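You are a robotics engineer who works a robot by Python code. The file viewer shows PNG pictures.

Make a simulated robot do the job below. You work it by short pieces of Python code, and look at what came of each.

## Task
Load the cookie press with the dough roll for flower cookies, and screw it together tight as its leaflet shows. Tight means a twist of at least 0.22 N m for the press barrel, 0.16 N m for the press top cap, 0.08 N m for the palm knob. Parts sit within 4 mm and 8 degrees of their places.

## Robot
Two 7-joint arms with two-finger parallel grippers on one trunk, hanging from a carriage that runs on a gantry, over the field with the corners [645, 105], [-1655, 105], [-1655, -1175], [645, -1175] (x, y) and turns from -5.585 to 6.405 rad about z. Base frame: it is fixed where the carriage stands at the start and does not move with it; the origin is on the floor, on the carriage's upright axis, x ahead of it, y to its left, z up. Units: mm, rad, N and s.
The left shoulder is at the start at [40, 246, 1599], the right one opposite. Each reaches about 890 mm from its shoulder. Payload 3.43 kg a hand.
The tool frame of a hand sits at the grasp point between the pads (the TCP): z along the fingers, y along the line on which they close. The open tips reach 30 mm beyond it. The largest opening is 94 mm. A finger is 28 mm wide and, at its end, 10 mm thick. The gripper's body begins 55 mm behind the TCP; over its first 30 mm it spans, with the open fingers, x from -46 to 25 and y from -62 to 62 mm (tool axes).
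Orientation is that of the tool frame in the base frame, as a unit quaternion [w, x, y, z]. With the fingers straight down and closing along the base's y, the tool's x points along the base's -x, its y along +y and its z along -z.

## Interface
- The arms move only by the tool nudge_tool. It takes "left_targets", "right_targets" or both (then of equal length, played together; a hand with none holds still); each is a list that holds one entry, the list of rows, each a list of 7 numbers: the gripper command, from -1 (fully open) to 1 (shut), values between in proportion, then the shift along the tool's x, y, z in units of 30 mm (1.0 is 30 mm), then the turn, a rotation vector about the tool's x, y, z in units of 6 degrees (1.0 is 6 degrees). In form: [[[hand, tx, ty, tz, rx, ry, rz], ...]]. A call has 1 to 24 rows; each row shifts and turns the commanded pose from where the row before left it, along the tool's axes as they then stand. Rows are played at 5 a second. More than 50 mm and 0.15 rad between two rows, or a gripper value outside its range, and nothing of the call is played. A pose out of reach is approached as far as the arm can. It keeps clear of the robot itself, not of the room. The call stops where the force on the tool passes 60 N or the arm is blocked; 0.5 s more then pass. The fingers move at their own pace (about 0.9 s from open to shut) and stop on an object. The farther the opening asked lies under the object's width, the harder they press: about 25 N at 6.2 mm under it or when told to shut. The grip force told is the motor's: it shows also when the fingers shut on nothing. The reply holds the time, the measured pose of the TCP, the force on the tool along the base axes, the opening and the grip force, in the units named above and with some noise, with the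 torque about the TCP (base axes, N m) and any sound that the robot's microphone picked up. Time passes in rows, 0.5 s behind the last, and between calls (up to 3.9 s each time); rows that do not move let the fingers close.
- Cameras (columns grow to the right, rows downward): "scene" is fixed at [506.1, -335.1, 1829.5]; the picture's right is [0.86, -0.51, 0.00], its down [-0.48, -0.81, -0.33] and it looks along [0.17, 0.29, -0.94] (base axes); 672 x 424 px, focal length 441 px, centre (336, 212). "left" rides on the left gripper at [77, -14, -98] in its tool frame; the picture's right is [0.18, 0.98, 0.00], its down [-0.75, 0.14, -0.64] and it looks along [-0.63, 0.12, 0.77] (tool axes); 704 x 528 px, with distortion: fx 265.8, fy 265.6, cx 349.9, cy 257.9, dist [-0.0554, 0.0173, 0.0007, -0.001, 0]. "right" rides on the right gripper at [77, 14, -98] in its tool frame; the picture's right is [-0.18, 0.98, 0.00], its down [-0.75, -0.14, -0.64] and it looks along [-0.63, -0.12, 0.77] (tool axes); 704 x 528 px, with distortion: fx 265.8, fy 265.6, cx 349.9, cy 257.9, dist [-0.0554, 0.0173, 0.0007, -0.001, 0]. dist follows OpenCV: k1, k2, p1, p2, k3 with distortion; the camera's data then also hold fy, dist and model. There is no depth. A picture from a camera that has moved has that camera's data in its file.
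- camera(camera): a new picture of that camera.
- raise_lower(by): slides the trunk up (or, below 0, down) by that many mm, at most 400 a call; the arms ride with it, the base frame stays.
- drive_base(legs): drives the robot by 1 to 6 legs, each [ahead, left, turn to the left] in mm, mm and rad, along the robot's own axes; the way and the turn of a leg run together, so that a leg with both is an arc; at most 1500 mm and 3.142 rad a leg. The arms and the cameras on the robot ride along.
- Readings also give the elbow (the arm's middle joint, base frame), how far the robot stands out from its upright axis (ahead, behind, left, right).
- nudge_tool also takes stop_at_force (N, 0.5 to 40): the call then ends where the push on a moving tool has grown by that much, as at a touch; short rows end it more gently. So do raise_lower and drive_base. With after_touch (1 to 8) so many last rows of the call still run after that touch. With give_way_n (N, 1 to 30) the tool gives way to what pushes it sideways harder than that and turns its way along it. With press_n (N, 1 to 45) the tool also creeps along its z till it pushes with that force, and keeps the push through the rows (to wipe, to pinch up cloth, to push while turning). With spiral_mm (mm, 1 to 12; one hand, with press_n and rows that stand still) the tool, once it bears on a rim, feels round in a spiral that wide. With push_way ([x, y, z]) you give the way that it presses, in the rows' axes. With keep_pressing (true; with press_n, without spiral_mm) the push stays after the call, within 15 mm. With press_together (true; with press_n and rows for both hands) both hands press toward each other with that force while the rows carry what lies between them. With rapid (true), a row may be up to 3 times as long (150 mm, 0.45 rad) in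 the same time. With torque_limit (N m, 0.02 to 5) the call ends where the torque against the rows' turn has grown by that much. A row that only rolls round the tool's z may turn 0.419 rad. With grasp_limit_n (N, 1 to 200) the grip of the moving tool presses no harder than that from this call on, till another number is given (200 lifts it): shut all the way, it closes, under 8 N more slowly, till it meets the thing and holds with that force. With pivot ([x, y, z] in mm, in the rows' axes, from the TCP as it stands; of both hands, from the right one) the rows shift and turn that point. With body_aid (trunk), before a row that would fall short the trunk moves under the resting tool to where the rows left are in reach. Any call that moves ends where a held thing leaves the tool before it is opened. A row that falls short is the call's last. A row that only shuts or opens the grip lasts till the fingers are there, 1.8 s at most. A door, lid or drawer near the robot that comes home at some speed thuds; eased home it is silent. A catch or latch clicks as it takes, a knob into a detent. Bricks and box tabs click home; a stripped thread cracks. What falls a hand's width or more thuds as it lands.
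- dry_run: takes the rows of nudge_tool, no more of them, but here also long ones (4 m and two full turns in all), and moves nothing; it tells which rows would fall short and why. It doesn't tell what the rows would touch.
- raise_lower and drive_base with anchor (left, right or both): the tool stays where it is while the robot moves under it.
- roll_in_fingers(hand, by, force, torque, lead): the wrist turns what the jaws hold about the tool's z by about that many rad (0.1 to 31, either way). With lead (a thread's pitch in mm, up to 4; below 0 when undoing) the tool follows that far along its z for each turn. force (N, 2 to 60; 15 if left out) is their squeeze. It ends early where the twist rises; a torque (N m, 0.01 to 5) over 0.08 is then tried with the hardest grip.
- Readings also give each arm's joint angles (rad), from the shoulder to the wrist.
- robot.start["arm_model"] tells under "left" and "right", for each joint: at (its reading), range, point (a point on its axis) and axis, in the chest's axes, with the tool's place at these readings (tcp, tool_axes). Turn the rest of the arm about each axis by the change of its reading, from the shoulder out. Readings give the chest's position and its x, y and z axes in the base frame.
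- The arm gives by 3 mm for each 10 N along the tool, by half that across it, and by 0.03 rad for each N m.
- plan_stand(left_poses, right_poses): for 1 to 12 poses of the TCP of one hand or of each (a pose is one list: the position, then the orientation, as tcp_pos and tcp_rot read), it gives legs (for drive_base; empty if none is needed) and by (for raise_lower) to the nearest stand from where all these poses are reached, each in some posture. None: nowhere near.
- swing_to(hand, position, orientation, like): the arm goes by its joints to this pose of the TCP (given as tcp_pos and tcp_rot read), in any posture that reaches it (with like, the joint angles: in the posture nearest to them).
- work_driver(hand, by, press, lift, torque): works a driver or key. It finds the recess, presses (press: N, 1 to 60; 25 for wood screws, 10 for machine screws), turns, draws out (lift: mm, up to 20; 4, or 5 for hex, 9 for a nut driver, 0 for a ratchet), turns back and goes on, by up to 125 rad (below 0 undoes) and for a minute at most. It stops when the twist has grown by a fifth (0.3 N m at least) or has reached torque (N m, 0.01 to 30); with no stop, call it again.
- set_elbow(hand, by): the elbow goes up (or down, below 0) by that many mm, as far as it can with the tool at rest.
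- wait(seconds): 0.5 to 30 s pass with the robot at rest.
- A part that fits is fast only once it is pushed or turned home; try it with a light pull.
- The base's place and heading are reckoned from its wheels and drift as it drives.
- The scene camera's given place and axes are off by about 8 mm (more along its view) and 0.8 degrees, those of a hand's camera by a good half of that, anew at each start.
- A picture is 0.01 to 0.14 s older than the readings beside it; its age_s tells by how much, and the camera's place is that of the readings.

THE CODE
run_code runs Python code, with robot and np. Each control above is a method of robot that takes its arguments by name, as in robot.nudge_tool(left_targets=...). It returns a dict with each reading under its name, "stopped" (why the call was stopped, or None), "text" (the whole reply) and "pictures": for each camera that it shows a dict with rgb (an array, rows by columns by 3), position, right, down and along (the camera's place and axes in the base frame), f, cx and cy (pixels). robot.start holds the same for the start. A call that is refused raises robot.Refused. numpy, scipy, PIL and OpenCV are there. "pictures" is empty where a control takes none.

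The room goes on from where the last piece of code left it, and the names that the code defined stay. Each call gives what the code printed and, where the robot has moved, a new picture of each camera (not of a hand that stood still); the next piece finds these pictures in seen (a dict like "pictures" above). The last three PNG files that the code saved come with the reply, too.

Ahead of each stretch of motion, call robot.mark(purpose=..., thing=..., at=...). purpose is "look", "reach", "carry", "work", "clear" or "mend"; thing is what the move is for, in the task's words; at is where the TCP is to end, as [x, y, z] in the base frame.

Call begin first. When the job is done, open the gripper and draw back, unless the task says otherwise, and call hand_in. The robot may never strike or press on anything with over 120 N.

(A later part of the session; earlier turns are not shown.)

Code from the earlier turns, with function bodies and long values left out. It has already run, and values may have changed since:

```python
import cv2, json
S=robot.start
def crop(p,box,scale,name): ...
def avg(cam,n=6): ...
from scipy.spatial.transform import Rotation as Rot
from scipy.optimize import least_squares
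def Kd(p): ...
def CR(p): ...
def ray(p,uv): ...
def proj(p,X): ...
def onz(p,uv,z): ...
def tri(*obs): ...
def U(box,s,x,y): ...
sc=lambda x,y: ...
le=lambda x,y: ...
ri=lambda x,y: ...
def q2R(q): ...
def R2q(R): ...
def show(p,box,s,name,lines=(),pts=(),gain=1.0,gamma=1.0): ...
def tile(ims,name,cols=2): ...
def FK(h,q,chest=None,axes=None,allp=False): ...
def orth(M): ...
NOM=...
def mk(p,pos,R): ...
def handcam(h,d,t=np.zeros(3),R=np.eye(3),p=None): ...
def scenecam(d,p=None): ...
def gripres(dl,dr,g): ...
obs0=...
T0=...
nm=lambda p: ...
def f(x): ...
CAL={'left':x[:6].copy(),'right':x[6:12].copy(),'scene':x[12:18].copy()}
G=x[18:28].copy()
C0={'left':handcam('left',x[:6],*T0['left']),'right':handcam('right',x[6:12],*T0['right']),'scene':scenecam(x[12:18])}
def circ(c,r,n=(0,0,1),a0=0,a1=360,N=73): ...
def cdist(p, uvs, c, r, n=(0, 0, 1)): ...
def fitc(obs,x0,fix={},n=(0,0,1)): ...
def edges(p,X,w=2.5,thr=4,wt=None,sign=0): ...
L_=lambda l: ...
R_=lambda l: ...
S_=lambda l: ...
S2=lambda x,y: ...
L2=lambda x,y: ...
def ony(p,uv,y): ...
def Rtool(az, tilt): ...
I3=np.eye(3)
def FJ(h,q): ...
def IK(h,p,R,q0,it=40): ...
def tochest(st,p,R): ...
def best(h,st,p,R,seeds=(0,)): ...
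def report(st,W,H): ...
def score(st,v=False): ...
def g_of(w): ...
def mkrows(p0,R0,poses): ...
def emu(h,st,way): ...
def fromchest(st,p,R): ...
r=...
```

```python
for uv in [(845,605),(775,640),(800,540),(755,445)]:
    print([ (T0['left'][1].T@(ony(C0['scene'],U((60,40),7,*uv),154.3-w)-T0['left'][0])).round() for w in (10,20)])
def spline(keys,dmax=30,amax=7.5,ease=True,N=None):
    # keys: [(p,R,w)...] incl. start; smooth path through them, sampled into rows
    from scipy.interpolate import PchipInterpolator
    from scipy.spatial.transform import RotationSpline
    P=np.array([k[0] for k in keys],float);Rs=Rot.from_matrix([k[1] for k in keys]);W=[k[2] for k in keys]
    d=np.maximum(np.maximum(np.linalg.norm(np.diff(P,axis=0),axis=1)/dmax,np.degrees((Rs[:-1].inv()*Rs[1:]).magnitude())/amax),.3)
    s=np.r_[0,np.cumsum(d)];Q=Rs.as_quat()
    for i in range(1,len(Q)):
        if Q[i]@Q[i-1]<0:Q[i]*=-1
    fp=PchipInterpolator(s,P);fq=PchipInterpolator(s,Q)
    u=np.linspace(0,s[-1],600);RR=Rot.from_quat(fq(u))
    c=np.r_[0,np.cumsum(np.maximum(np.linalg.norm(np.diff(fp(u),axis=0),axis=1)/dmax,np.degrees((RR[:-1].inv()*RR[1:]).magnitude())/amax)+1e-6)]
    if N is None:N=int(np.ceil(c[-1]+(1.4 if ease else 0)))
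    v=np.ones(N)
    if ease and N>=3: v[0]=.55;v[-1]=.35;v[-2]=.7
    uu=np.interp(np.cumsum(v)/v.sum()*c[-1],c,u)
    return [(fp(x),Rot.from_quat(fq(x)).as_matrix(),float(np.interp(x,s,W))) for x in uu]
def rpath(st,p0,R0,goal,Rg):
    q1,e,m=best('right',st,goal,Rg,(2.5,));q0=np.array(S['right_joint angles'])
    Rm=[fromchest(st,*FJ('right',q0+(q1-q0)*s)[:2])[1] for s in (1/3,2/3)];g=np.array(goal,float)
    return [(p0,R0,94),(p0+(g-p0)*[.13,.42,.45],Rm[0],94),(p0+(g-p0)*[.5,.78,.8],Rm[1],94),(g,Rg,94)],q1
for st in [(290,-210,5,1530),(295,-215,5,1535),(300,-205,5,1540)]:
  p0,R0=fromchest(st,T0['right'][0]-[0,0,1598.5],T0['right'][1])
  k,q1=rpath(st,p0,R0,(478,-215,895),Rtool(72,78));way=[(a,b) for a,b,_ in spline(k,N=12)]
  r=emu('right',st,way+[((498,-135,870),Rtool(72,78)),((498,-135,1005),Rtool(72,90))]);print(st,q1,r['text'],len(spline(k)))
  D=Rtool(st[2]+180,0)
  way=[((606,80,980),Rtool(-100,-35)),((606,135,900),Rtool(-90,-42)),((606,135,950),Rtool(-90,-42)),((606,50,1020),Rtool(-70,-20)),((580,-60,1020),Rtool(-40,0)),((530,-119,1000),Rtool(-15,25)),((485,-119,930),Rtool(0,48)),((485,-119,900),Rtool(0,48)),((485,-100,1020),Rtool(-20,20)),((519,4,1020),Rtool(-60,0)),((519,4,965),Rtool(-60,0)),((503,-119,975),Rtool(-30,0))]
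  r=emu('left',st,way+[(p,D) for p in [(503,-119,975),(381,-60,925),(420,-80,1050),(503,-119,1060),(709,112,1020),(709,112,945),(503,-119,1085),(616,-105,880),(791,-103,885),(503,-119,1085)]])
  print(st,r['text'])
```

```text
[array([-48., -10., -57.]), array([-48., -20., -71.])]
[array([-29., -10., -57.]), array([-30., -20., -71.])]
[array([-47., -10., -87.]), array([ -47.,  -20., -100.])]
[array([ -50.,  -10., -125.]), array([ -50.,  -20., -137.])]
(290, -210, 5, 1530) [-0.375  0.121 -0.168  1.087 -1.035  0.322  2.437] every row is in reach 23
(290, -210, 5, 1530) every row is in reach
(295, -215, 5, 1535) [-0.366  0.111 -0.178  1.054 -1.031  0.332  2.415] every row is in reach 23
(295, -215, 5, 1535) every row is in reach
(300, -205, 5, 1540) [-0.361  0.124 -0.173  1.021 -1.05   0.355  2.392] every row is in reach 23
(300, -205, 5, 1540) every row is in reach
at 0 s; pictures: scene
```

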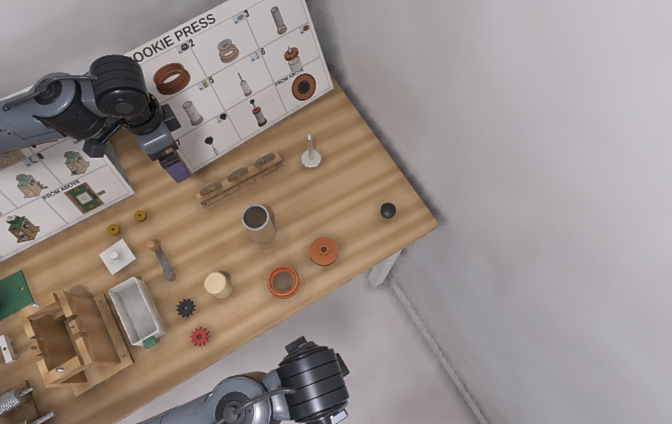

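```python
LOG=[]
robot.mark(purpose="reach",thing="flower disc",at=[606,135,900])
r=robot.drive_base(legs=[[286,-223,0.087]]);LOG.append(r);print(r['text'])
r=robot.raise_lower(by=-60);LOG.append(r);print(r['text'])
```

```text
time: 2.2
left_tcp_pos: [724.0, -16.7, 1099.5]
left_tcp_rot: [0.0, -0.045, 0.999, 0.001]
left_ft_force: [-0.5, 0.2, 0.3]
left_moment: [-0.01, 0.03, 0.0]
left_opening: 94.1
left_grasp_force: 0.1
left_joint angles: [0.044, -0.005, -0.237, 1.691, 0.03, -1.737, 0.206]
left_elbow: [366.3, 33.6, 1261.6]
right_tcp_pos: [804.4, -497.4, 1106.8]
right_tcp_rot: [0.0, -0.046, 0.999, 0.001]
right_ft_force: [0.3, -0.6, 0.9]
right_moment: [-0.01, 0.02, -0.01]
right_opening: 94.2
right_grasp_force: 0.0
right_joint angles: [0.14, 0.03, 0.187, 1.592, 0.019, -1.737, -0.208]
right_elbow: [443.5, -460.3, 1270.0]
trunk travel left (down, up): [-752.0, 29.0]
robot x, y, heading: [301.0, -208.0, 0.097]
stands out: [519.0, 94.0, 303.0, 394.0]
chest position: [302.8, -211.1, 1598.7]
chest axes: [[0.9957, 0.0929, 0.0009], [-0.0929, 0.9957, -0.0008], [-0.001, 0.0007, 1.0]]
time: 3.5
left_tcp_pos: [723.6, -16.0, 1039.5]
left_tcp_rot: [0.0, -0.045, 0.999, 0.001]
left_ft_force: [-0.1, -0.5, 0.5]
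left_moment: [-0.02, -0.01, -0.01]
left_opening: 94.1
left_grasp_force: 0.0
left_joint angles: [0.044, -0.005, -0.236, 1.691, 0.03, -1.735, 0.206]
left_elbow: [364.7, 34.6, 1203.2]
right_tcp_pos: [802.7, -496.2, 1046.4]
right_tcp_rot: [0.0, -0.046, 0.999, 0.001]
right_ft_force: [-0.7, 0.1, -0.1]
right_moment: [0.01, 0.03, -0.04]
right_opening: 94.2
right_grasp_force: 0.0
right_joint angles: [0.14, 0.03, 0.187, 1.595, 0.016, -1.737, -0.204]
right_elbow: [445.8, -460.5, 1207.7]
trunk travel left (down, up): [-692.0, 89.0]
robot x, y, heading: [301.0, -208.0, 0.097]
stands out: [518.0, 94.0, 304.0, 393.0]
chest position: [302.5, -210.8, 1538.9]
chest axes: [[0.9957, 0.0929, 0.0001], [-0.0929, 0.9957, 0.0], [-0.0001, 0.0, 1.0]]
at 4 s; pictures: scene, right, left
```

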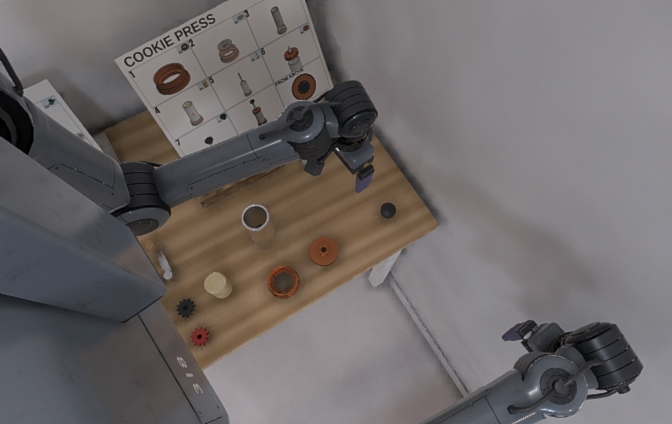

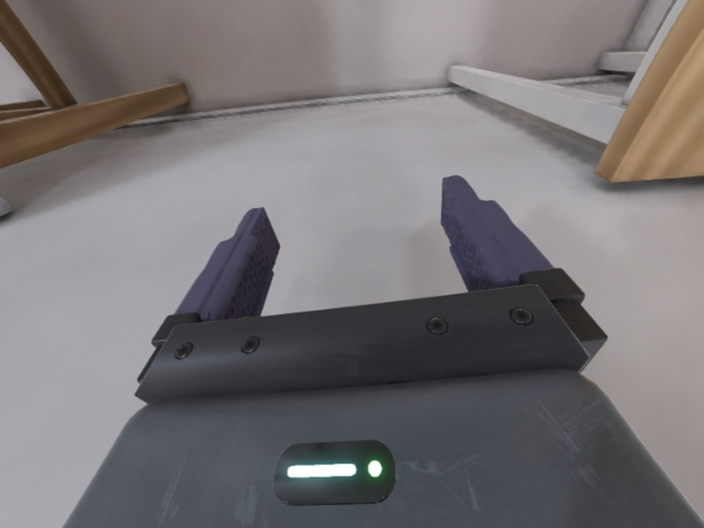

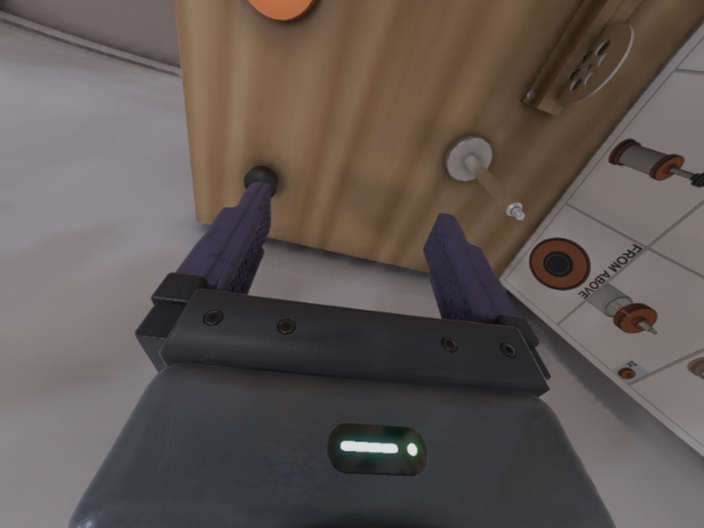

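```python
CH=np.array([302.6,-211.0,1538.8]);HD=0.0928
def meas(h,r=None,p=None):
    r=LOG[-1] if r is None else r
    ps=[np.array(r[h+'_tcp_pos'])];Rs=[q2R(r[h+'_tcp_rot'])]
    if p is not None:
        R=orth(CR(p))@NOM[h][1].T;Rs.append(R);ps.append(p['position']-R@NOM[h][0])
    return np.mean(ps,0),Rot.from_matrix(Rs).mean().as_matrix(),ps
VIEWS={}
def snap(h,name,n=6):
    p,_=avg(h,n);t,R,ps=meas(h,p=p)
    c=handcam(h,CAL[h],t,R,p);c['tcp']=t;c['R']=R;c['h']=h;c['open']=LOG[-1][h+'_opening'];VIEWS[name]=c
    fk=FK(h,LOG[-1][h+'_joint angles'],CH,Rot.from_euler('z',HD).as_matrix().T)
    print(name,'tcp',np.array(ps).round(1).tolist(),'fk',fk[0].round(1))
    return c
for h in('left','right'):
    c=C0[h];c['tcp'],c['R']=T0[h];c['h']=h;VIEWS[h[0].upper()+'0']=c
c=snap('left','L1')
show(c,(430,0,680,240),5,'a.png',[circ((606,152,882),27,(0,1,0)),circ((709.3,112,854),24),np.array([[709.3,112,854],[709.3,112,964]])],gain=1.5)
show(c,(220,0,340,220),5,'b.png',[circ((615.8,-105.3,859),33),circ((791,-103,868),18)],gain=1.5)
show(c,(500,100,704,400),4,'c.png',gain=1.5)
```

```text
L1 tcp [[723.6, -16.0, 1039.5], [723.1, -16.3, 1039.7]] fk [ 723.7  -16.2 1039.9]
at 4 s; pictures: a.png, b.png, c.png
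```

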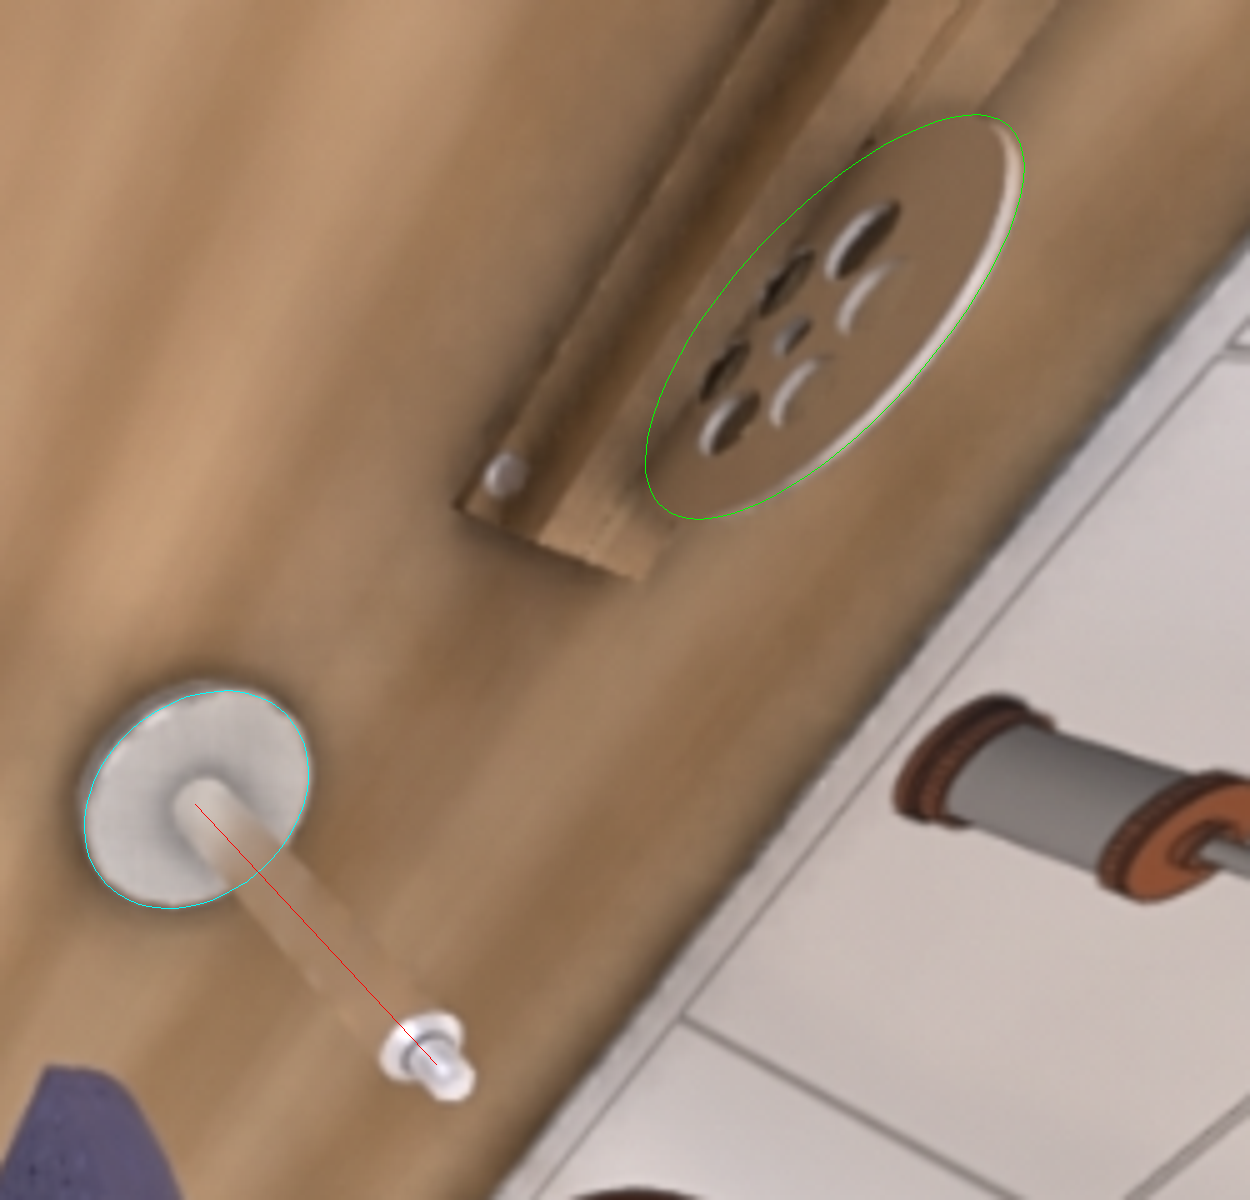

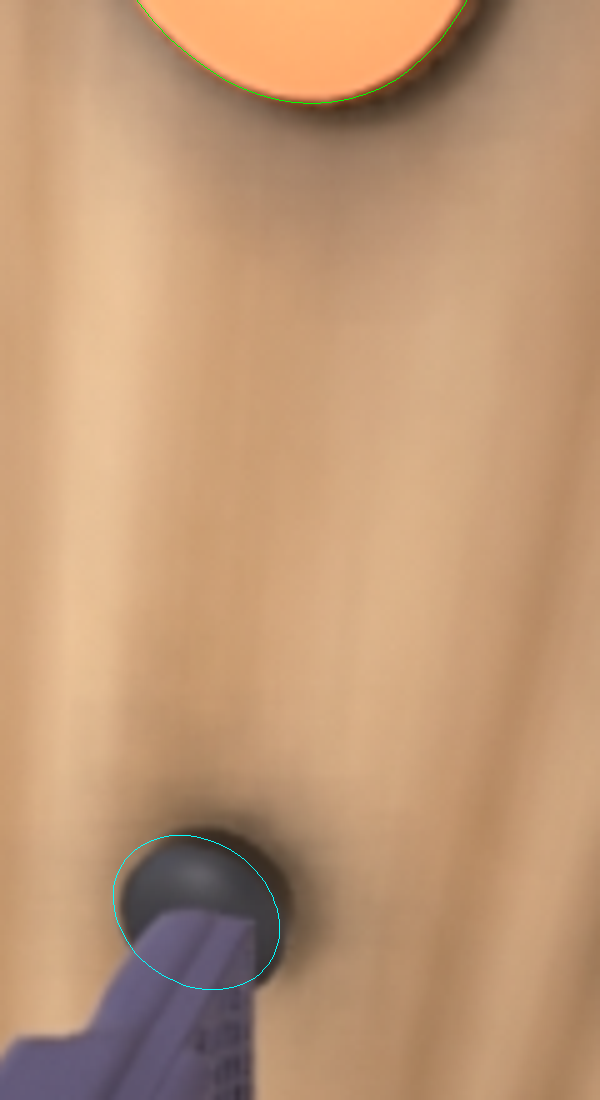

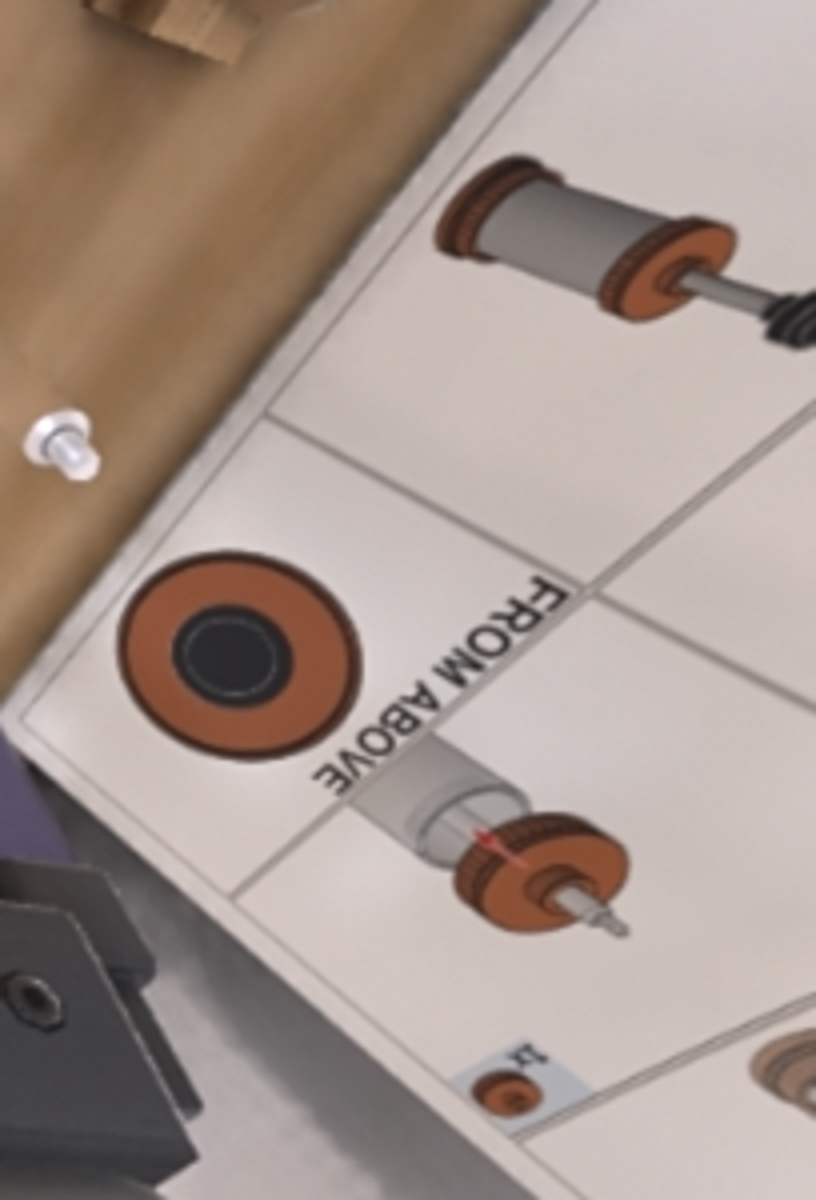

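```python
ZT=848.
def boxpts(x,y,z,n=5):
    g=np.meshgrid(np.linspace(*x,n),np.linspace(*y,n),np.linspace(*z,n));return np.stack([a.ravel() for a in g],1)
def handpts(h,w):
    a=w/2;L=[]
    for s in(1,-1): L+=[boxpts((-14,14),(s*a,s*(a+10)),(12,30),4),boxpts((-14,14),(s*a,s*(a+17)),(-55,12),5)]
    L+=[boxpts((-25,25),(-50,50),(-125,-53),8),boxpts((-48,-25),(-18,18),(-125,-57),5),boxpts((-42,42),(-42,42),(-230,-125),6)]
    L+=[NOM[h][0]+boxpts((-15,15),(-15,15),(-26,4),3)@NOM[h][1].T]
    return np.concatenate(L)
OBJ={'ring':(503.5,-119,34,848,872),'barrel':(519,4,28,848,965),'dough':(381.5,-60,22,848,916),'rod':(709.5,112,6.5,848,968),'plb':(709.5,112,24,848,854),'cap':(616,-105,33,848,869),'knob':(791,-103,18,848,875),'lever':(296,30,35,848,900),'tub':(190,-30,95,848,910)}
def clear(h,path,skip=()):
    out={}
    for p,R,w in path:
        X=p+handpts(h,w)@R.T
        d={'wall':(890-X[:,0]).min(),'table':np.hypot(np.maximum(X[:,2]-ZT,0),np.maximum(-194-X[:,1],0)).min(),'rack':np.linalg.norm(np.maximum(np.abs(X-[535,152,858])-[108,12,10],0),axis=1).min(),'leaflet':(((X-[444,227,852])@np.array([.065,-.87,.49]))).min()}
        for k,(x,y,rr,z0,z1) in OBJ.items():
            if k not in skip: d[k]=np.hypot(np.maximum(np.hypot(X[:,0]-x,X[:,1]-y)-rr,0),np.maximum(np.maximum(X[:,2]-z1,z0-X[:,2]),0)).min()
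        for k in d: out[k]=min(out.get(k,1e9),d[k])
    return {k:round(float(v),1) for k,v in out.items() if v<40}
from scipy.spatial import cKDTree
def handgap(pl,pr):
    n=max(len(pl),len(pr));m=1e9
    for i in range(n):
        a=pl[min(i,len(pl)-1)];b=pr[min(i,len(pr)-1)]
        m=min(m,cKDTree(a[0]+handpts('left',max(a[2],60))@a[1].T).query(b[0]+handpts('right',max(b[2],66))@b[1].T)[0].min())
    return round(m,1)
CMD={'left':(np.array([723.6,-16.3,1039.6]),Rtool(185.2,0),94),'right':(np.array([803.3,-496.8,1046.5]),Rtool(185.3,0),94)}
def rowsfor(paths): return {h+'_targets':[mkrows(CMD[h][0],CMD[h][1],p)] for h,p in paths.items()}
def dry(**paths): print('dry:',robot.dry_run(**rowsfor(paths))['text'])
def status(r,hs):
    print('t',r['time'],'stopped:',r['stopped'],{k:v for k,v in r.items() if k not in S and k!='pictures'},'chest',r['chest position'])
    for h in hs:
        p,R,_=meas(h,r)
        print(' ',h,p,'err',(p-CMD[h][0]).round(1),'rot',np.degrees(Rot.from_matrix(R@CMD[h][1].T).as_rotvec()).round(2),'F',r[h+'_ft_force'],'M',r[h+'_moment'],'open',r[h+'_opening'],'grip',r[h+'_grasp_force'],'q',r[h+'_joint angles'])
def run(paths,**kw):
    r=robot.nudge_tool(**rowsfor(paths),**kw);LOG.append(r)
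    for h,p in paths.items(): CMD[h]=p[-1]
    status(r,['left','right']);return r
def plan(h,*keys,**kw): return spline([CMD[h]]+[(np.array(k[0],float),k[1],k[2]) for k in keys],**kw)
ST=(302.6,-211,5.3,1538.8)
Rg=Rtool(270,-43);DISC=np.array([606,152,882.]);pre=DISC-Rg[:,2]*(25+35)
RH=Rtool(73,75);RING=np.array([503.5,-119.]);eH=np.array([np.cos(np.radians(73)),np.sin(np.radians(73)),0])
kr,_=rpath(ST,CMD['right'][0],CMD['right'][1],np.r_[RING,890]-eH*125,RH)
pr=spline(kr,N=24);pl=plan('left',((650,45,1012),Rtool(238,-22),70),(pre,Rg,61),N=24)
print(clear('left',pl),clear('right',pr),handgap([(np.array([485,-119,900.]),Rtool(0,47),70)],pr[-1:]))
dry(left=pl,right=pr)
print(np.array(mkrows(*CMD['right'][:2],pr)).round(2))
```

```text
{'rack': 32.3, 'barrel': 20.8, 'rod': 33.9} {'table': 16.0} 31.8
dry: every row is in reach
[[-1.    0.05  0.42  0.27 -0.03 -0.42  0.39]
 [-1.    0.19  0.74  0.48 -0.12 -0.73  0.72]
 [-1.    0.33  0.71  0.46 -0.21 -0.64  0.74]
 [-1.    0.47  0.65  0.42 -0.28 -0.51  0.78]
 [-1.    0.59  0.57  0.38 -0.33 -0.32  0.83]
 [-1.    0.72  0.46  0.31 -0.41 -0.03  0.92]
 [-1.    0.78  0.28  0.24 -0.63  0.18  0.92]
 [-1.    0.75  0.12  0.19 -0.7   0.28  0.85]
 [-1.    0.73  0.    0.17 -0.71  0.33  0.81]
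 [-1.    0.71 -0.1   0.15 -0.7   0.37  0.81]
 [-1.    0.69 -0.19  0.14 -0.67  0.4   0.83]
 [-1.    0.69 -0.28  0.12 -0.59  0.41  0.88]
 [-1.    0.69 -0.38  0.1  -0.43  0.39  0.97]
 [-1.    0.61 -0.44  0.09 -0.34  0.42  0.99]
 [-1.    0.51 -0.47  0.08 -0.29  0.47  0.99]
 [-1.    0.43 -0.49  0.07 -0.25  0.5   0.99]
 [-1.    0.34 -0.5   0.06 -0.2   0.53  0.98]
 [-1.    0.27 -0.5   0.04 -0.16  0.54  0.98]
 [-1.    0.2  -0.5   0.02 -0.11  0.55  0.98]
 [-1.    0.14 -0.49 -0.   -0.07  0.55  0.99]
 [-1.    0.09 -0.47 -0.03 -0.03  0.55  0.99]
 [-1.    0.04 -0.45 -0.05  0.01  0.55  0.99]
 [-1.    0.   -0.3  -0.06  0.03  0.38  0.7 ]
 [-1.   -0.01 -0.15 -0.03  0.02  0.19  0.35]]
at 4 s; pictures: scene
```

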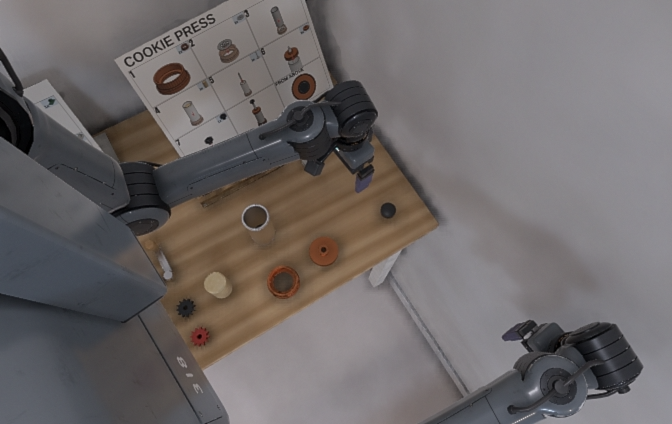

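```python
kr,_=rpath(ST,CMD['right'][0],CMD['right'][1],np.r_[RING,900]-eH*125,RH);pr=spline(kr,N=24)
robot.mark(purpose="reach",thing="flower disc",at=[606,135,900])
r=run(dict(left=pl,right=pr));print(r['text'][:200])
c=snap('left','L2');d=snap('right','R2')
show(c,(230,110,480,310),5,'a.png',[circ(DISC,27,(0,1,0)),circ(DISC-[70,0,0],27,(0,1,0)),np.array([[500,140,868],[643,140,868],[643,164,868]])],gain=1.3)
show(d,(200,0,500,300),4,'b.png',[circ((*RING,872),33),circ((*RING,872),28.6),circ((*RING,848),36),circ((519,4,848),28)],gain=1.3)
```

```text
t 10.1 stopped: None {"left joints allow a turn about the tool's z of": [6.283, -1.571], "right joints allow a turn about the tool's z of": [0.873, -6.283]} chest [302.4, -210.8, 1538.4]
  left [605.1 112.2 926.4] err [-0.9  1.1  0.5] rot [ 0.3   0.03 -0.08] F [-0.6, -0.7, 1.0] M [0.02, -0.01, -0.04] open 62.7 grip 0.0 q [0.298, 0.534, -1.367, 1.428, 0.777, -1.724, 1.897]
  right [ 466.3 -237.7  900.8] err [-0.7  0.8  0.8] rot [-0.02  0.16  0.1 ] F [0.4, -0.2, 0.6] M [0.0, 0.0, 0.0] open 94.2 grip 0.1 q [-0.426, -0.03, 0.195, 1.056, -1.288, 0.031, 2.243]
time: 10.1
left_tcp_pos: [605.1, 112.2, 926.4]
left_tcp_rot: [0.261, -0.657, 0.658, 0.261]
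left_ft_force: [-0.6, -0.7, 1.0]
left_moment: [0.02, -0.01, -0.04]
left_opening: 62.7
left_grasp_force: 0.0
l
L2 tcp [[605.1, 112.2, 926.4], [603.8, 110.9, 927.1]] fk [604.2 110.9 926.4]
R2 tcp [[466.3, -237.7, 900.8], [467.6, -238.0, 900.8]] fk [ 466.7 -237.6  900.6]
at 10 s; pictures: scene, right, left, a.png, b.png
```

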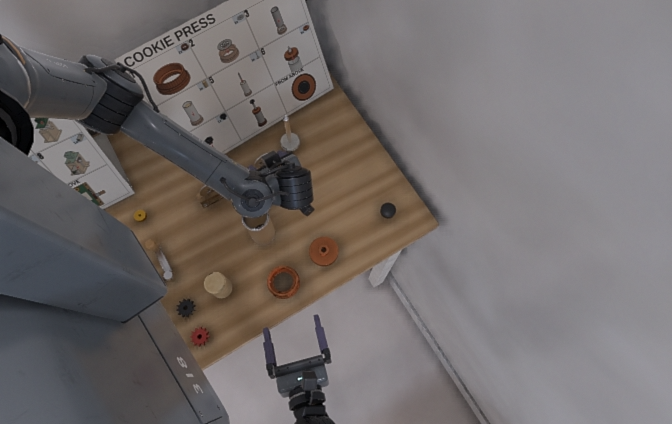

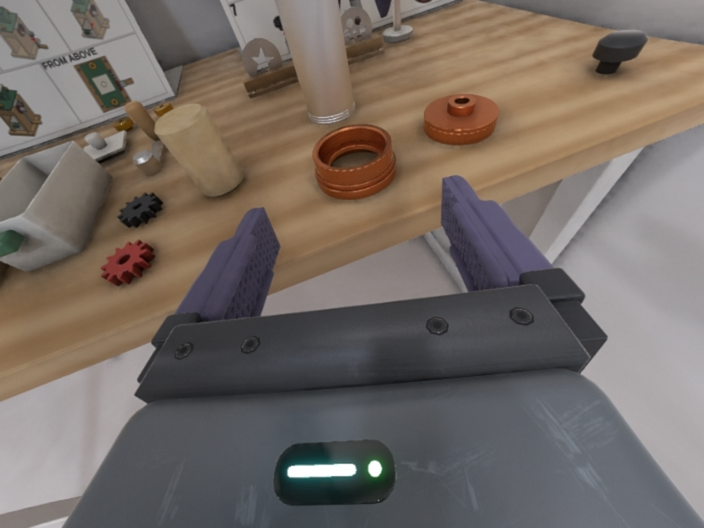

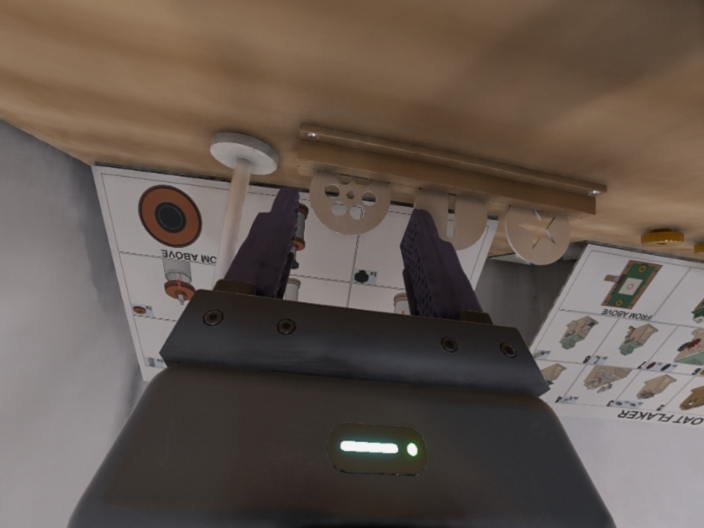

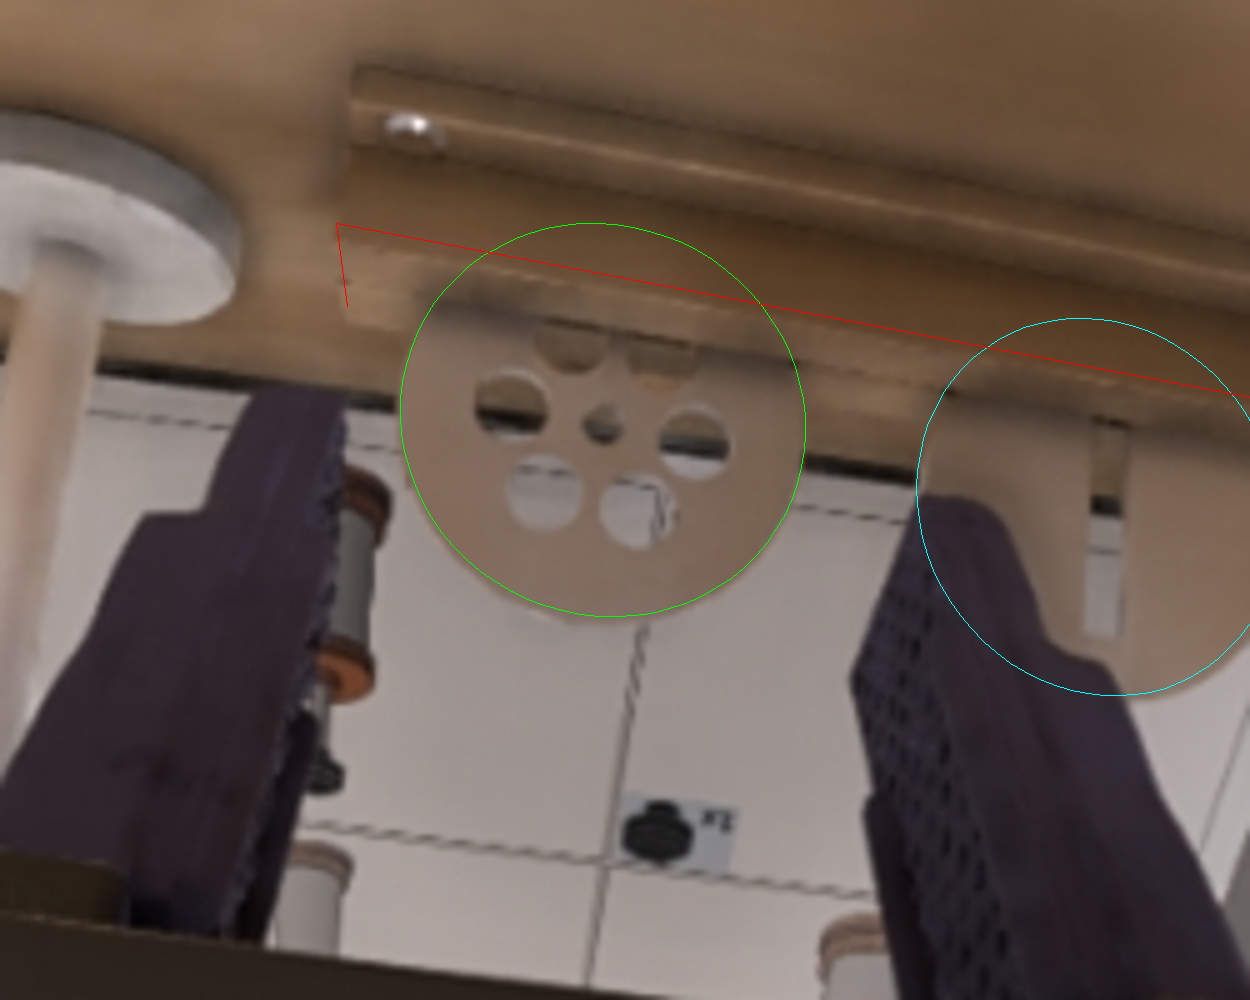

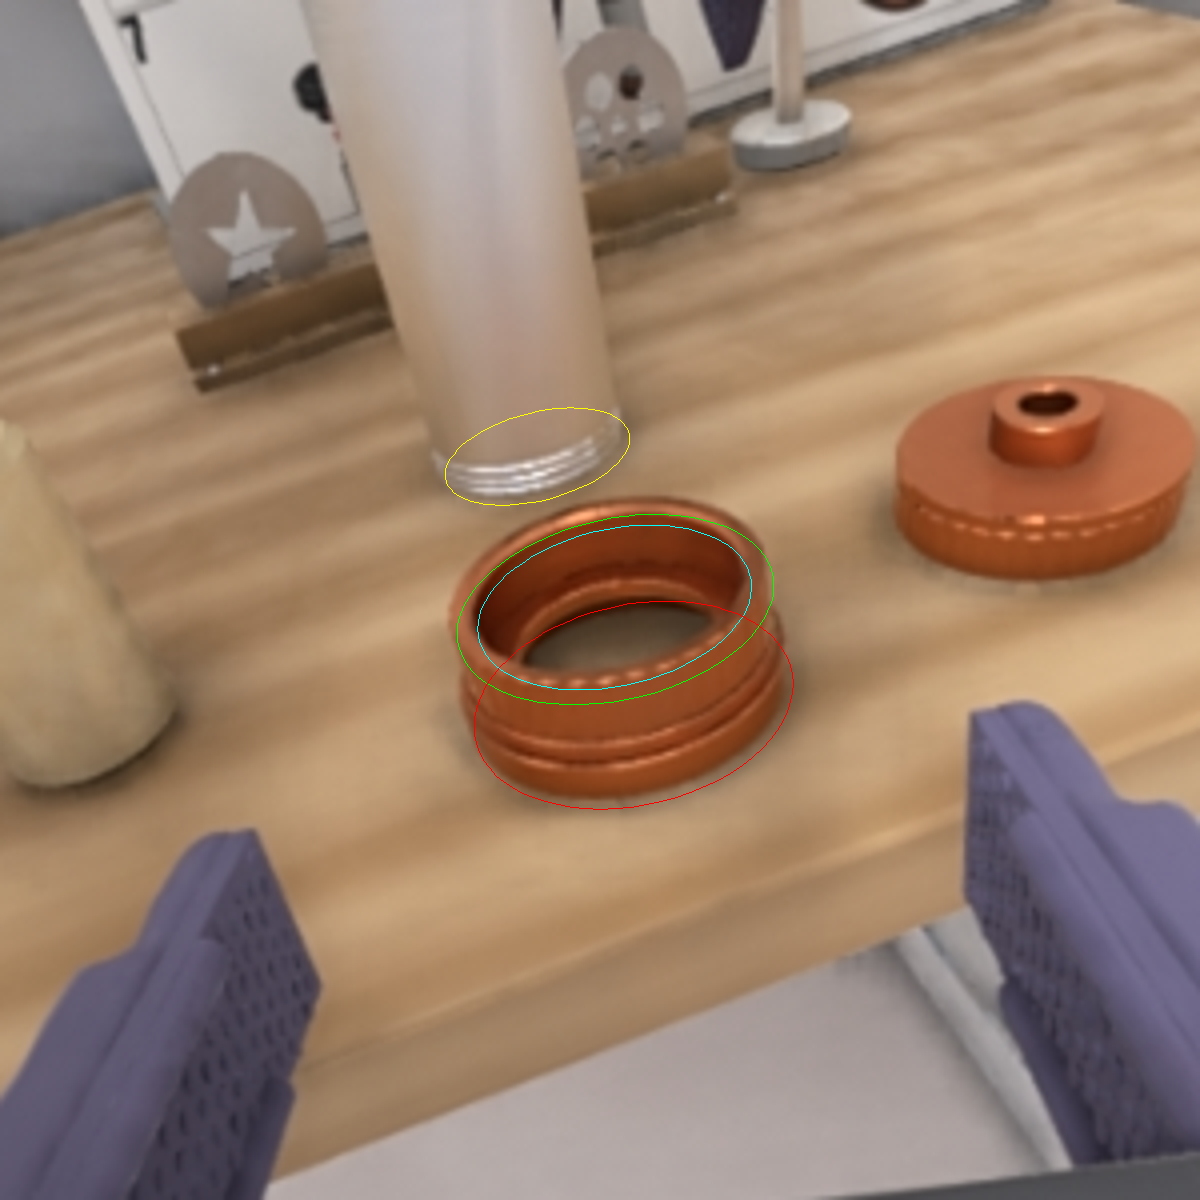

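```python
VIEWS['S']=C0['scene']
PT={};CI={}   # points: name->[X,[(view,uv,sig)]] ; circles: name->[x4,n,[(view,uvs,sig)]]
def addp(n,view,uv,sig=.5,X=None):
    PT.setdefault(n,[None,[]])[1].append((view,np.array(uv),sig))
def addc(n,view,uvs,sig=.6,x=None,nrm=(0,0,1)):
    e=CI.setdefault(n,[np.array(x,float) if x is not None else None,nrm,[]]);uvs=np.array(uvs)
    e[2]=[o for o in e[2] if o[0]!=view]+[(view,uvs,sig*max(1,np.sqrt(len(uvs)/12)))]
vn={'left':'L0','right':'R0','scene':'S'}
for k in('caphole','s1','s2'):
    for p,uv in obs0[k]: addp(k,vn[nm(p)],uv,.7)
u1=lambda x,y:U((430,0),5,x,y);u2=lambda x,y:U((230,110),5,x,y);ur=lambda x,y:U((200,0),4,x,y)
for n,a,b in [('dc',(793,335),(603,424)),('p1',(730,424),(511,405)),('p2',(863,240),(695,443)),('p3',(801,391),(544,493)),('p4',(873,296),(638,511)),('s1',(506,475),(413,130))]:
    addp(n,'L1',u1(*a));addp(n,'L2',u2(*b))
addp('s1','R2',ur(718,199),.8);addp('s2','R2',ur(211,371),.8);addp('caphole','R2',ur(1047,403));addp('dc','R2',ur(620,127),.8);addp('p1','R2',ur(652,118),.8)
l0=lambda l:L_(l)[1];r0=lambda l:R_(l)[1];s0=lambda l:S_(l)[1];r2=lambda l:[ur(*a) for a in l]
addc('ringO','L0',l0([(138,528),(150,580),(200,645),(260,680),(310,689)]),x=[503,-119,876,33]);addc('ringO','R0',r0([(493,290),(470,380),(400,465),(300,506),(470,225)]))
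addc('ringO','R2',r2([(448,620),(480,560),(560,512),(650,496),(730,513),(770,565)]))
addc('ringI','L0',l0([(153,530),(210,485),(300,670),(360,610),(200,625),(290,515)]),x=[503,-119,876,28.6]);addc('ringI','R0',r0([(470,295),(380,217),(210,400),(295,486),(270,270),(420,420)]))
addc('ringI','R2',r2([(471,615),(500,562),(570,524),(650,513),(720,530),(746,570),(710,625),(640,660),(560,669),(500,655)]))
addc('ringB','R2',r2([(480,745),(520,783),(600,799),(690,780),(760,725),(781,680)]),x=[503,-119,850,33.5]);addc('ringB','L0',l0([(250,441),(320,463),(390,525),(427,600)]),1.);addc('ringB','R0',r0([(131,375),(165,280),(240,200),(340,168)]),1.)
addc('capT','L0',l0([(329,850),(360,910),(440,946),(490,935)]),x=[615,-105,862,33]);addc('capT','R0',r0([(387,715),(340,805),(240,854),(300,648),(200,690)]));addc('capT','S',s0([(697,652),(770,583),(842,650),(770,722)]))
addc('capT','R2',r2([(896,460),(930,410),(990,383),(1060,376),(1140,390),(1190,430),(1030,518),(940,505)]));addc('capT','L1',[U((220,0),5,*a) for a in[(145,5),(220,78),(310,102),(400,76),(460,5)]])
addc('plT','L1',edges(VIEWS['L1'],circ((709.3,112,854),24,a0=-100,a1=110,N=30),1.5,6),x=[709,112,858,23]);addc('plT','L2',[u2(*a) for a in[(234,285),(200,316),(140,324),(200,225),(120,182),(30,163)]])
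addc('plT','R0',r0([(788,940),(830,967),(970,872),(930,843),(850,872)]));addc('plT','S',s0([(657,192),(756,192),(706,236)]));addc('plT','L0',l0([(916,1108),(965,1073),(1022,1112),(990,1148)]));addc('plT','R2',r2([(732,133),(850,112),(790,143),(820,100)]))
addc('barO','L0',l0([(424,805),(450,870),(510,915),(570,929),(490,742),(570,765),(630,825)]),x=[519,4,965,27.5]);addc('barO','S',s0([(360,487),(428,422),(497,487),(430,553)]))
addc('barI','L0',l0([(439,805),(465,868),(520,908),(570,920),(495,755),(560,775),(620,828)]),x=[519,4,965,24]);addc('barI','S',s0([(368,487),(427,430),(485,485),(428,541)]))
def und(p,uvs):
    K,d=Kd(p);x=cv2.undistortPointsIter(np.array(uvs,float).reshape(-1,1,2),K,d,None,None,(3,50,1e-9))[:,0];return np.c_[x,np.ones(len(x))]
def cres(o,M,f,xs,c,rad,n):
    # Sampson distance (px) to the cone of a circle
    n=M.T@np.array(n,float);c=M.T@(c-o);A=(n@c)*I3-np.outer(c,n);Q=A.T@A-rad**2*np.outer(n,n);g=xs@Q
    return f*(g*xs).sum(1)/(2*np.hypot(g[:,0],g[:,1]))
RV=lambda v:cv2.Rodrigues(np.array(v,float))[0]
COAX=[('ringO','ringI',1),('ringO','ringB',0),('barO','barI',1)]
TIPX=[]  # extra fingertip observations (hand, opening, corner index, uv)
def BA(v=True):
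    global G
    vs=[k for k in VIEWS if k!='S'];pn=list(PT);cn=list(CI)
    for n in pn:
        if PT[n][0] is None:PT[n][0]=tri(*[(VIEWS[a],b) for a,b,_ in PT[n][1]])[0]
    x0=np.r_[CAL['left'],CAL['right'],CAL['scene'],G,np.zeros(3+6*len(vs)),np.concatenate([PT[n][0] for n in pn]),np.concatenate([CI[n][0] for n in cn])]
    iv=31;ip=iv+6*len(vs);ic=ip+3*len(pn)
    UP={(n,i):und(VIEWS[o[0]],o[1])[0] for n in pn for i,o in enumerate(PT[n][1])};UC={(n,i):und(VIEWS[o[0]],o[1]) for n in cn for i,o in enumerate(CI[n][2])}
    def cams(x):
        c=scenecam(x[12:18]);C={'S':(c['position'],CR(c))}
        for i,k in enumerate(vs):
            V=VIEWS[k];e=x[iv+6*i:iv+6*i+6];h=V['h'];d=x[:6] if h=='left' else x[6:12];t=V['tcp']+e[:3];R=RV(e[3:])@V['R']
            if k in('L0','R0'): Z=RV([0,0,x[30]]);t=Z@(t-[300,-210,0])+[300+x[28],-210+x[29],0];R=Z@R
            C[k]=(t+R@(NOM[h][0]+d[:3]),R@RV(d[3:])@NOM[h][1])
        return C
    def f(x):
        C=cams(x);r=[gripres(x[:6],x[6:12],x[18:28]),x[12:15]/7,x[15:18]/.01,x[28:31]/[2,2,.004],(x[iv:ip].reshape(-1,6)/[.5,.5,.5,.0015,.0015,.0015]).ravel()]
        for j,n in enumerate(pn):
            for i,(k,uv,sg) in enumerate(PT[n][1]):
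                Y=C[k][1].T@(x[ip+3*j:ip+3*j+3]-C[k][0]);r.append((Y[:2]/Y[2]-UP[n,i][:2])*VIEWS[k]['f']/sg)
        cc={n:x[ic+4*j:ic+4*j+4] for j,n in enumerate(cn)}
        for n in cn:
            for i,(k,uv,sg) in enumerate(CI[n][2]): r.append(cres(*C[k],VIEWS[k]['f'],UC[n,i],cc[n][:3],cc[n][3],CI[n][1])/sg)
        for a,b,zz in COAX: r.append((cc[a][:2+zz]-cc[b][:2+zz])/[.2,.2,.6][:2+zz])
        return np.concatenate(r)
    s=least_squares(f,x0,x_scale='jac',loss='soft_l1',f_scale=1.5,max_nfev=25);x=s.x;C=cams(x)
    CAL.update(left=x[:6].copy(),right=x[6:12].copy(),scene=x[12:18].copy());G=x[18:28].copy()
    for k in C: VIEWS[k]=mk(VIEWS[k],*C[k])
    for j,n in enumerate(pn):PT[n][0]=x[ip+3*j:ip+3*j+3]
    for j,n in enumerate(cn):CI[n][0]=x[ic+4*j:ic+4*j+4]
    sd=np.sqrt(np.abs(np.diag(np.linalg.pinv(s.jac.T@s.jac))))
    print('cost',round(s.cost,1),len(s.fun)-len(x),'cal',x[:12].round(3),'sd',sd[:12].round(3),'drift',x[28:31])
    if v:
        print({k:x[iv+6*i:iv+6*i+3].round(1).tolist() for i,k in enumerate(vs)})
        print({n:PT[n][0].round(1).tolist() for n in pn});print({n:CI[n][0].round(1).tolist() for n in cn})
BA()
c=VIEWS['L2'];e=edges(c,circ(PT['dc'][0],27,(0,1,0),-178,-2,50),2,3);print(len(e),fitc([(c,e)],np.r_[PT['dc'][0],27],{1:PT['dc'][0][1]},(0,1,0)))
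print('racktop',ony(c,u2(570,322),PT['dc'][0][1]),ony(c,u2(660,340),PT['dc'][0][1]),ony(c,u2(1110,420),PT['dc'][0][1]),'neighbour',ony(c,u2(922,470),PT['dc'][0][1]))
show(c,(230,110,480,310),5,'a.png',[circ(PT['dc'][0],27,(0,1,0))],[e],gain=1.3)
show(VIEWS['R2'],(300,110,410,210),10,'b.png',[circ(CI[k][0][:3],CI[k][0][3]) for k in('ringO','ringI','ringB')],gain=1.4)
show(VIEWS['R2'],(410,10,670,160),5,'c.png',[circ(CI[k][0][:3],CI[k][0][3]) for k in('capT',)],gamma=.7)
```

```text
cost 560.5 187 cal [ 6.006 -2.061 -5.504  0.005 -0.016  0.003 -1.351 -2.027 -1.273  0.004 -0.001 -0.006] sd [0.754 0.375 0.907 0.002 0.003 0.002 0.664 0.303 0.903 0.001 0.002 0.002] drift [-0.228 -0.38   0.009]
{'L0': [-0.2, 0.1, -0.0], 'R0': [0.2, -0.2, -0.0], 'L1': [-0.1, 2.0, -0.2], 'L2': [0.4, -9.1, 0.5], 'R2': [-0.3, 0.1, -0.1]}
{'caphole': [614.9, -103.7, 872.5], 's1': [636.0, 140.1, 850.8], 's2': [432.4, 136.4, 853.6], 'dc': [605.5, 155.6, 879.3], 'p1': [618.6, 156.2, 878.6], 'p2': [592.5, 155.5, 879.8], 'p3': [612.6, 154.4, 891.2], 'p4': [599.5, 154.3, 891.6]}
{'ringO': [502.8, -117.6, 875.1, 33.5], 'ringI': [502.7, -117.6, 875.0, 28.5], 'ringB': [502.7, -117.6, 848.5, 35.1], 'capT': [615.2, -103.1, 862.9, 32.9], 'plT': [699.3, 111.5, 865.3, 28.5], 'barO': [517.6, 3.9, 966.5, 27.7], 'barI': [517.6, 3.9, 966.5, 24.0]}
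Traceback (most recent call last):
  File "code20", line 73, in <module>
    c=VIEWS['L2'];e=edges(c,circ(PT['dc'][0],27,(0,1,0),-178,-2,50),2,3);print(len(e),fitc([(c,e)],np.r_[PT['dc'][0],27],{1:PT['dc'][0][1]},(0,1,0)))
                                                                                      ~~~~^^^^^^^^^^^^^^^^^^^^^^^^^^^^^^^^^^^^^^^^^^^^^^^^^^^^^^^^^^
  File "code7", line 17, in fitc
    s=least_squares(f,x0,loss='soft_l1',f_scale=.5,diff_step=None);return s.x.round(1),round(float(np.std(s.fun)),2)
  File "code7", line 15, in f
    r=np.concatenate([cdist(p,np.array(u),x[:3],x[3],n) for p,u in obs])
                      ~~~~~^^^^^^^^^^^^^^^^^^^^^^^^^^^^
  File "code7", line 10, in cdist
    i=np.argmin(((Q[None,:-1]-uvs[:,None])**2).sum(2),1)
                  ~~~~~~~~~~~^~~~~~~~~~~~
ValueError: operands could not be broadcast together with shapes (1,720,2) (1,1,0)
at 10 s; pictures: none, as the robot has not moved
```

```python
pl_=CI.pop('plT');BA()
ims=[]
for k,uv,_ in pl_[2]:
    V=VIEWS[k];m=np.mean(uv,0).astype(int);ims.append(show(V,(m[0]-50,m[1]-40,m[0]+40,m[1]+40),5,None,[circ((709,112,857),23)],[uv],gain=1.3))
tile(ims,'a.png',3)
c=VIEWS['L2']
print('racktop',ony(c,u2(570,322),PT['dc'][0][1]),ony(c,u2(660,340),PT['dc'][0][1]),ony(c,u2(1110,420),PT['dc'][0][1]),'neighbour',ony(c,u2(922,470),PT['dc'][0][1]))
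show(VIEWS['R2'],(300,110,410,210),10,'b.png',[circ(CI[k][0][:3],CI[k][0][3]) for k in('ringO','ringI','ringB')],gain=1.4)
show(VIEWS['R2'],(410,10,670,160),5,'c.png',[circ(CI[k][0][:3],CI[k][0][3]) for k in('capT',)],gamma=.7)
```

```text
cost 38.6 143 cal [ 3.953 -1.357 -4.892  0.007 -0.007  0.006 -3.2   -2.454 -0.624  0.002  0.007 -0.007] sd [0.628 0.347 0.704 0.002 0.003 0.002 0.557 0.271 0.701 0.001 0.002 0.002] drift [1.645 1.135 0.001]
{'L0': [-0.0, -0.1, 0.3], 'R0': [0.1, 0.2, 0.1], 'L1': [-0.0, 0.2, 0.1], 'L2': [-0.2, -0.1, -0.3], 'R2': [0.2, -0.1, -0.2]}
{'caphole': [614.7, -104.8, 873.6], 's1': [635.3, 135.3, 855.8], 's2': [435.2, 135.9, 856.0], 'dc': [606.1, 150.3, 883.4], 'p1': [618.7, 150.5, 882.8], 'p2': [593.7, 150.4, 883.9], 'p3': [613.0, 149.5, 894.3], 'p4': [600.4, 149.8, 894.6]}
{'ringO': [503.4, -118.1, 875.9, 33.3], 'ringI': [503.3, -118.1, 875.6, 28.4], 'ringB': [503.3, -118.1, 849.2, 34.8], 'capT': [614.7, -104.6, 864.4, 32.5], 'barO': [519.5, 3.9, 967.5, 27.4], 'barI': [519.5, 3.9, 967.4, 23.8]}
racktop [612.506 150.327 870.153] [600.23  150.327 870.453] [535.687 150.327 870.098] neighbour [562.301 150.327 882.18 ]
at 10 s; pictures: a.png, b.png, c.png
```

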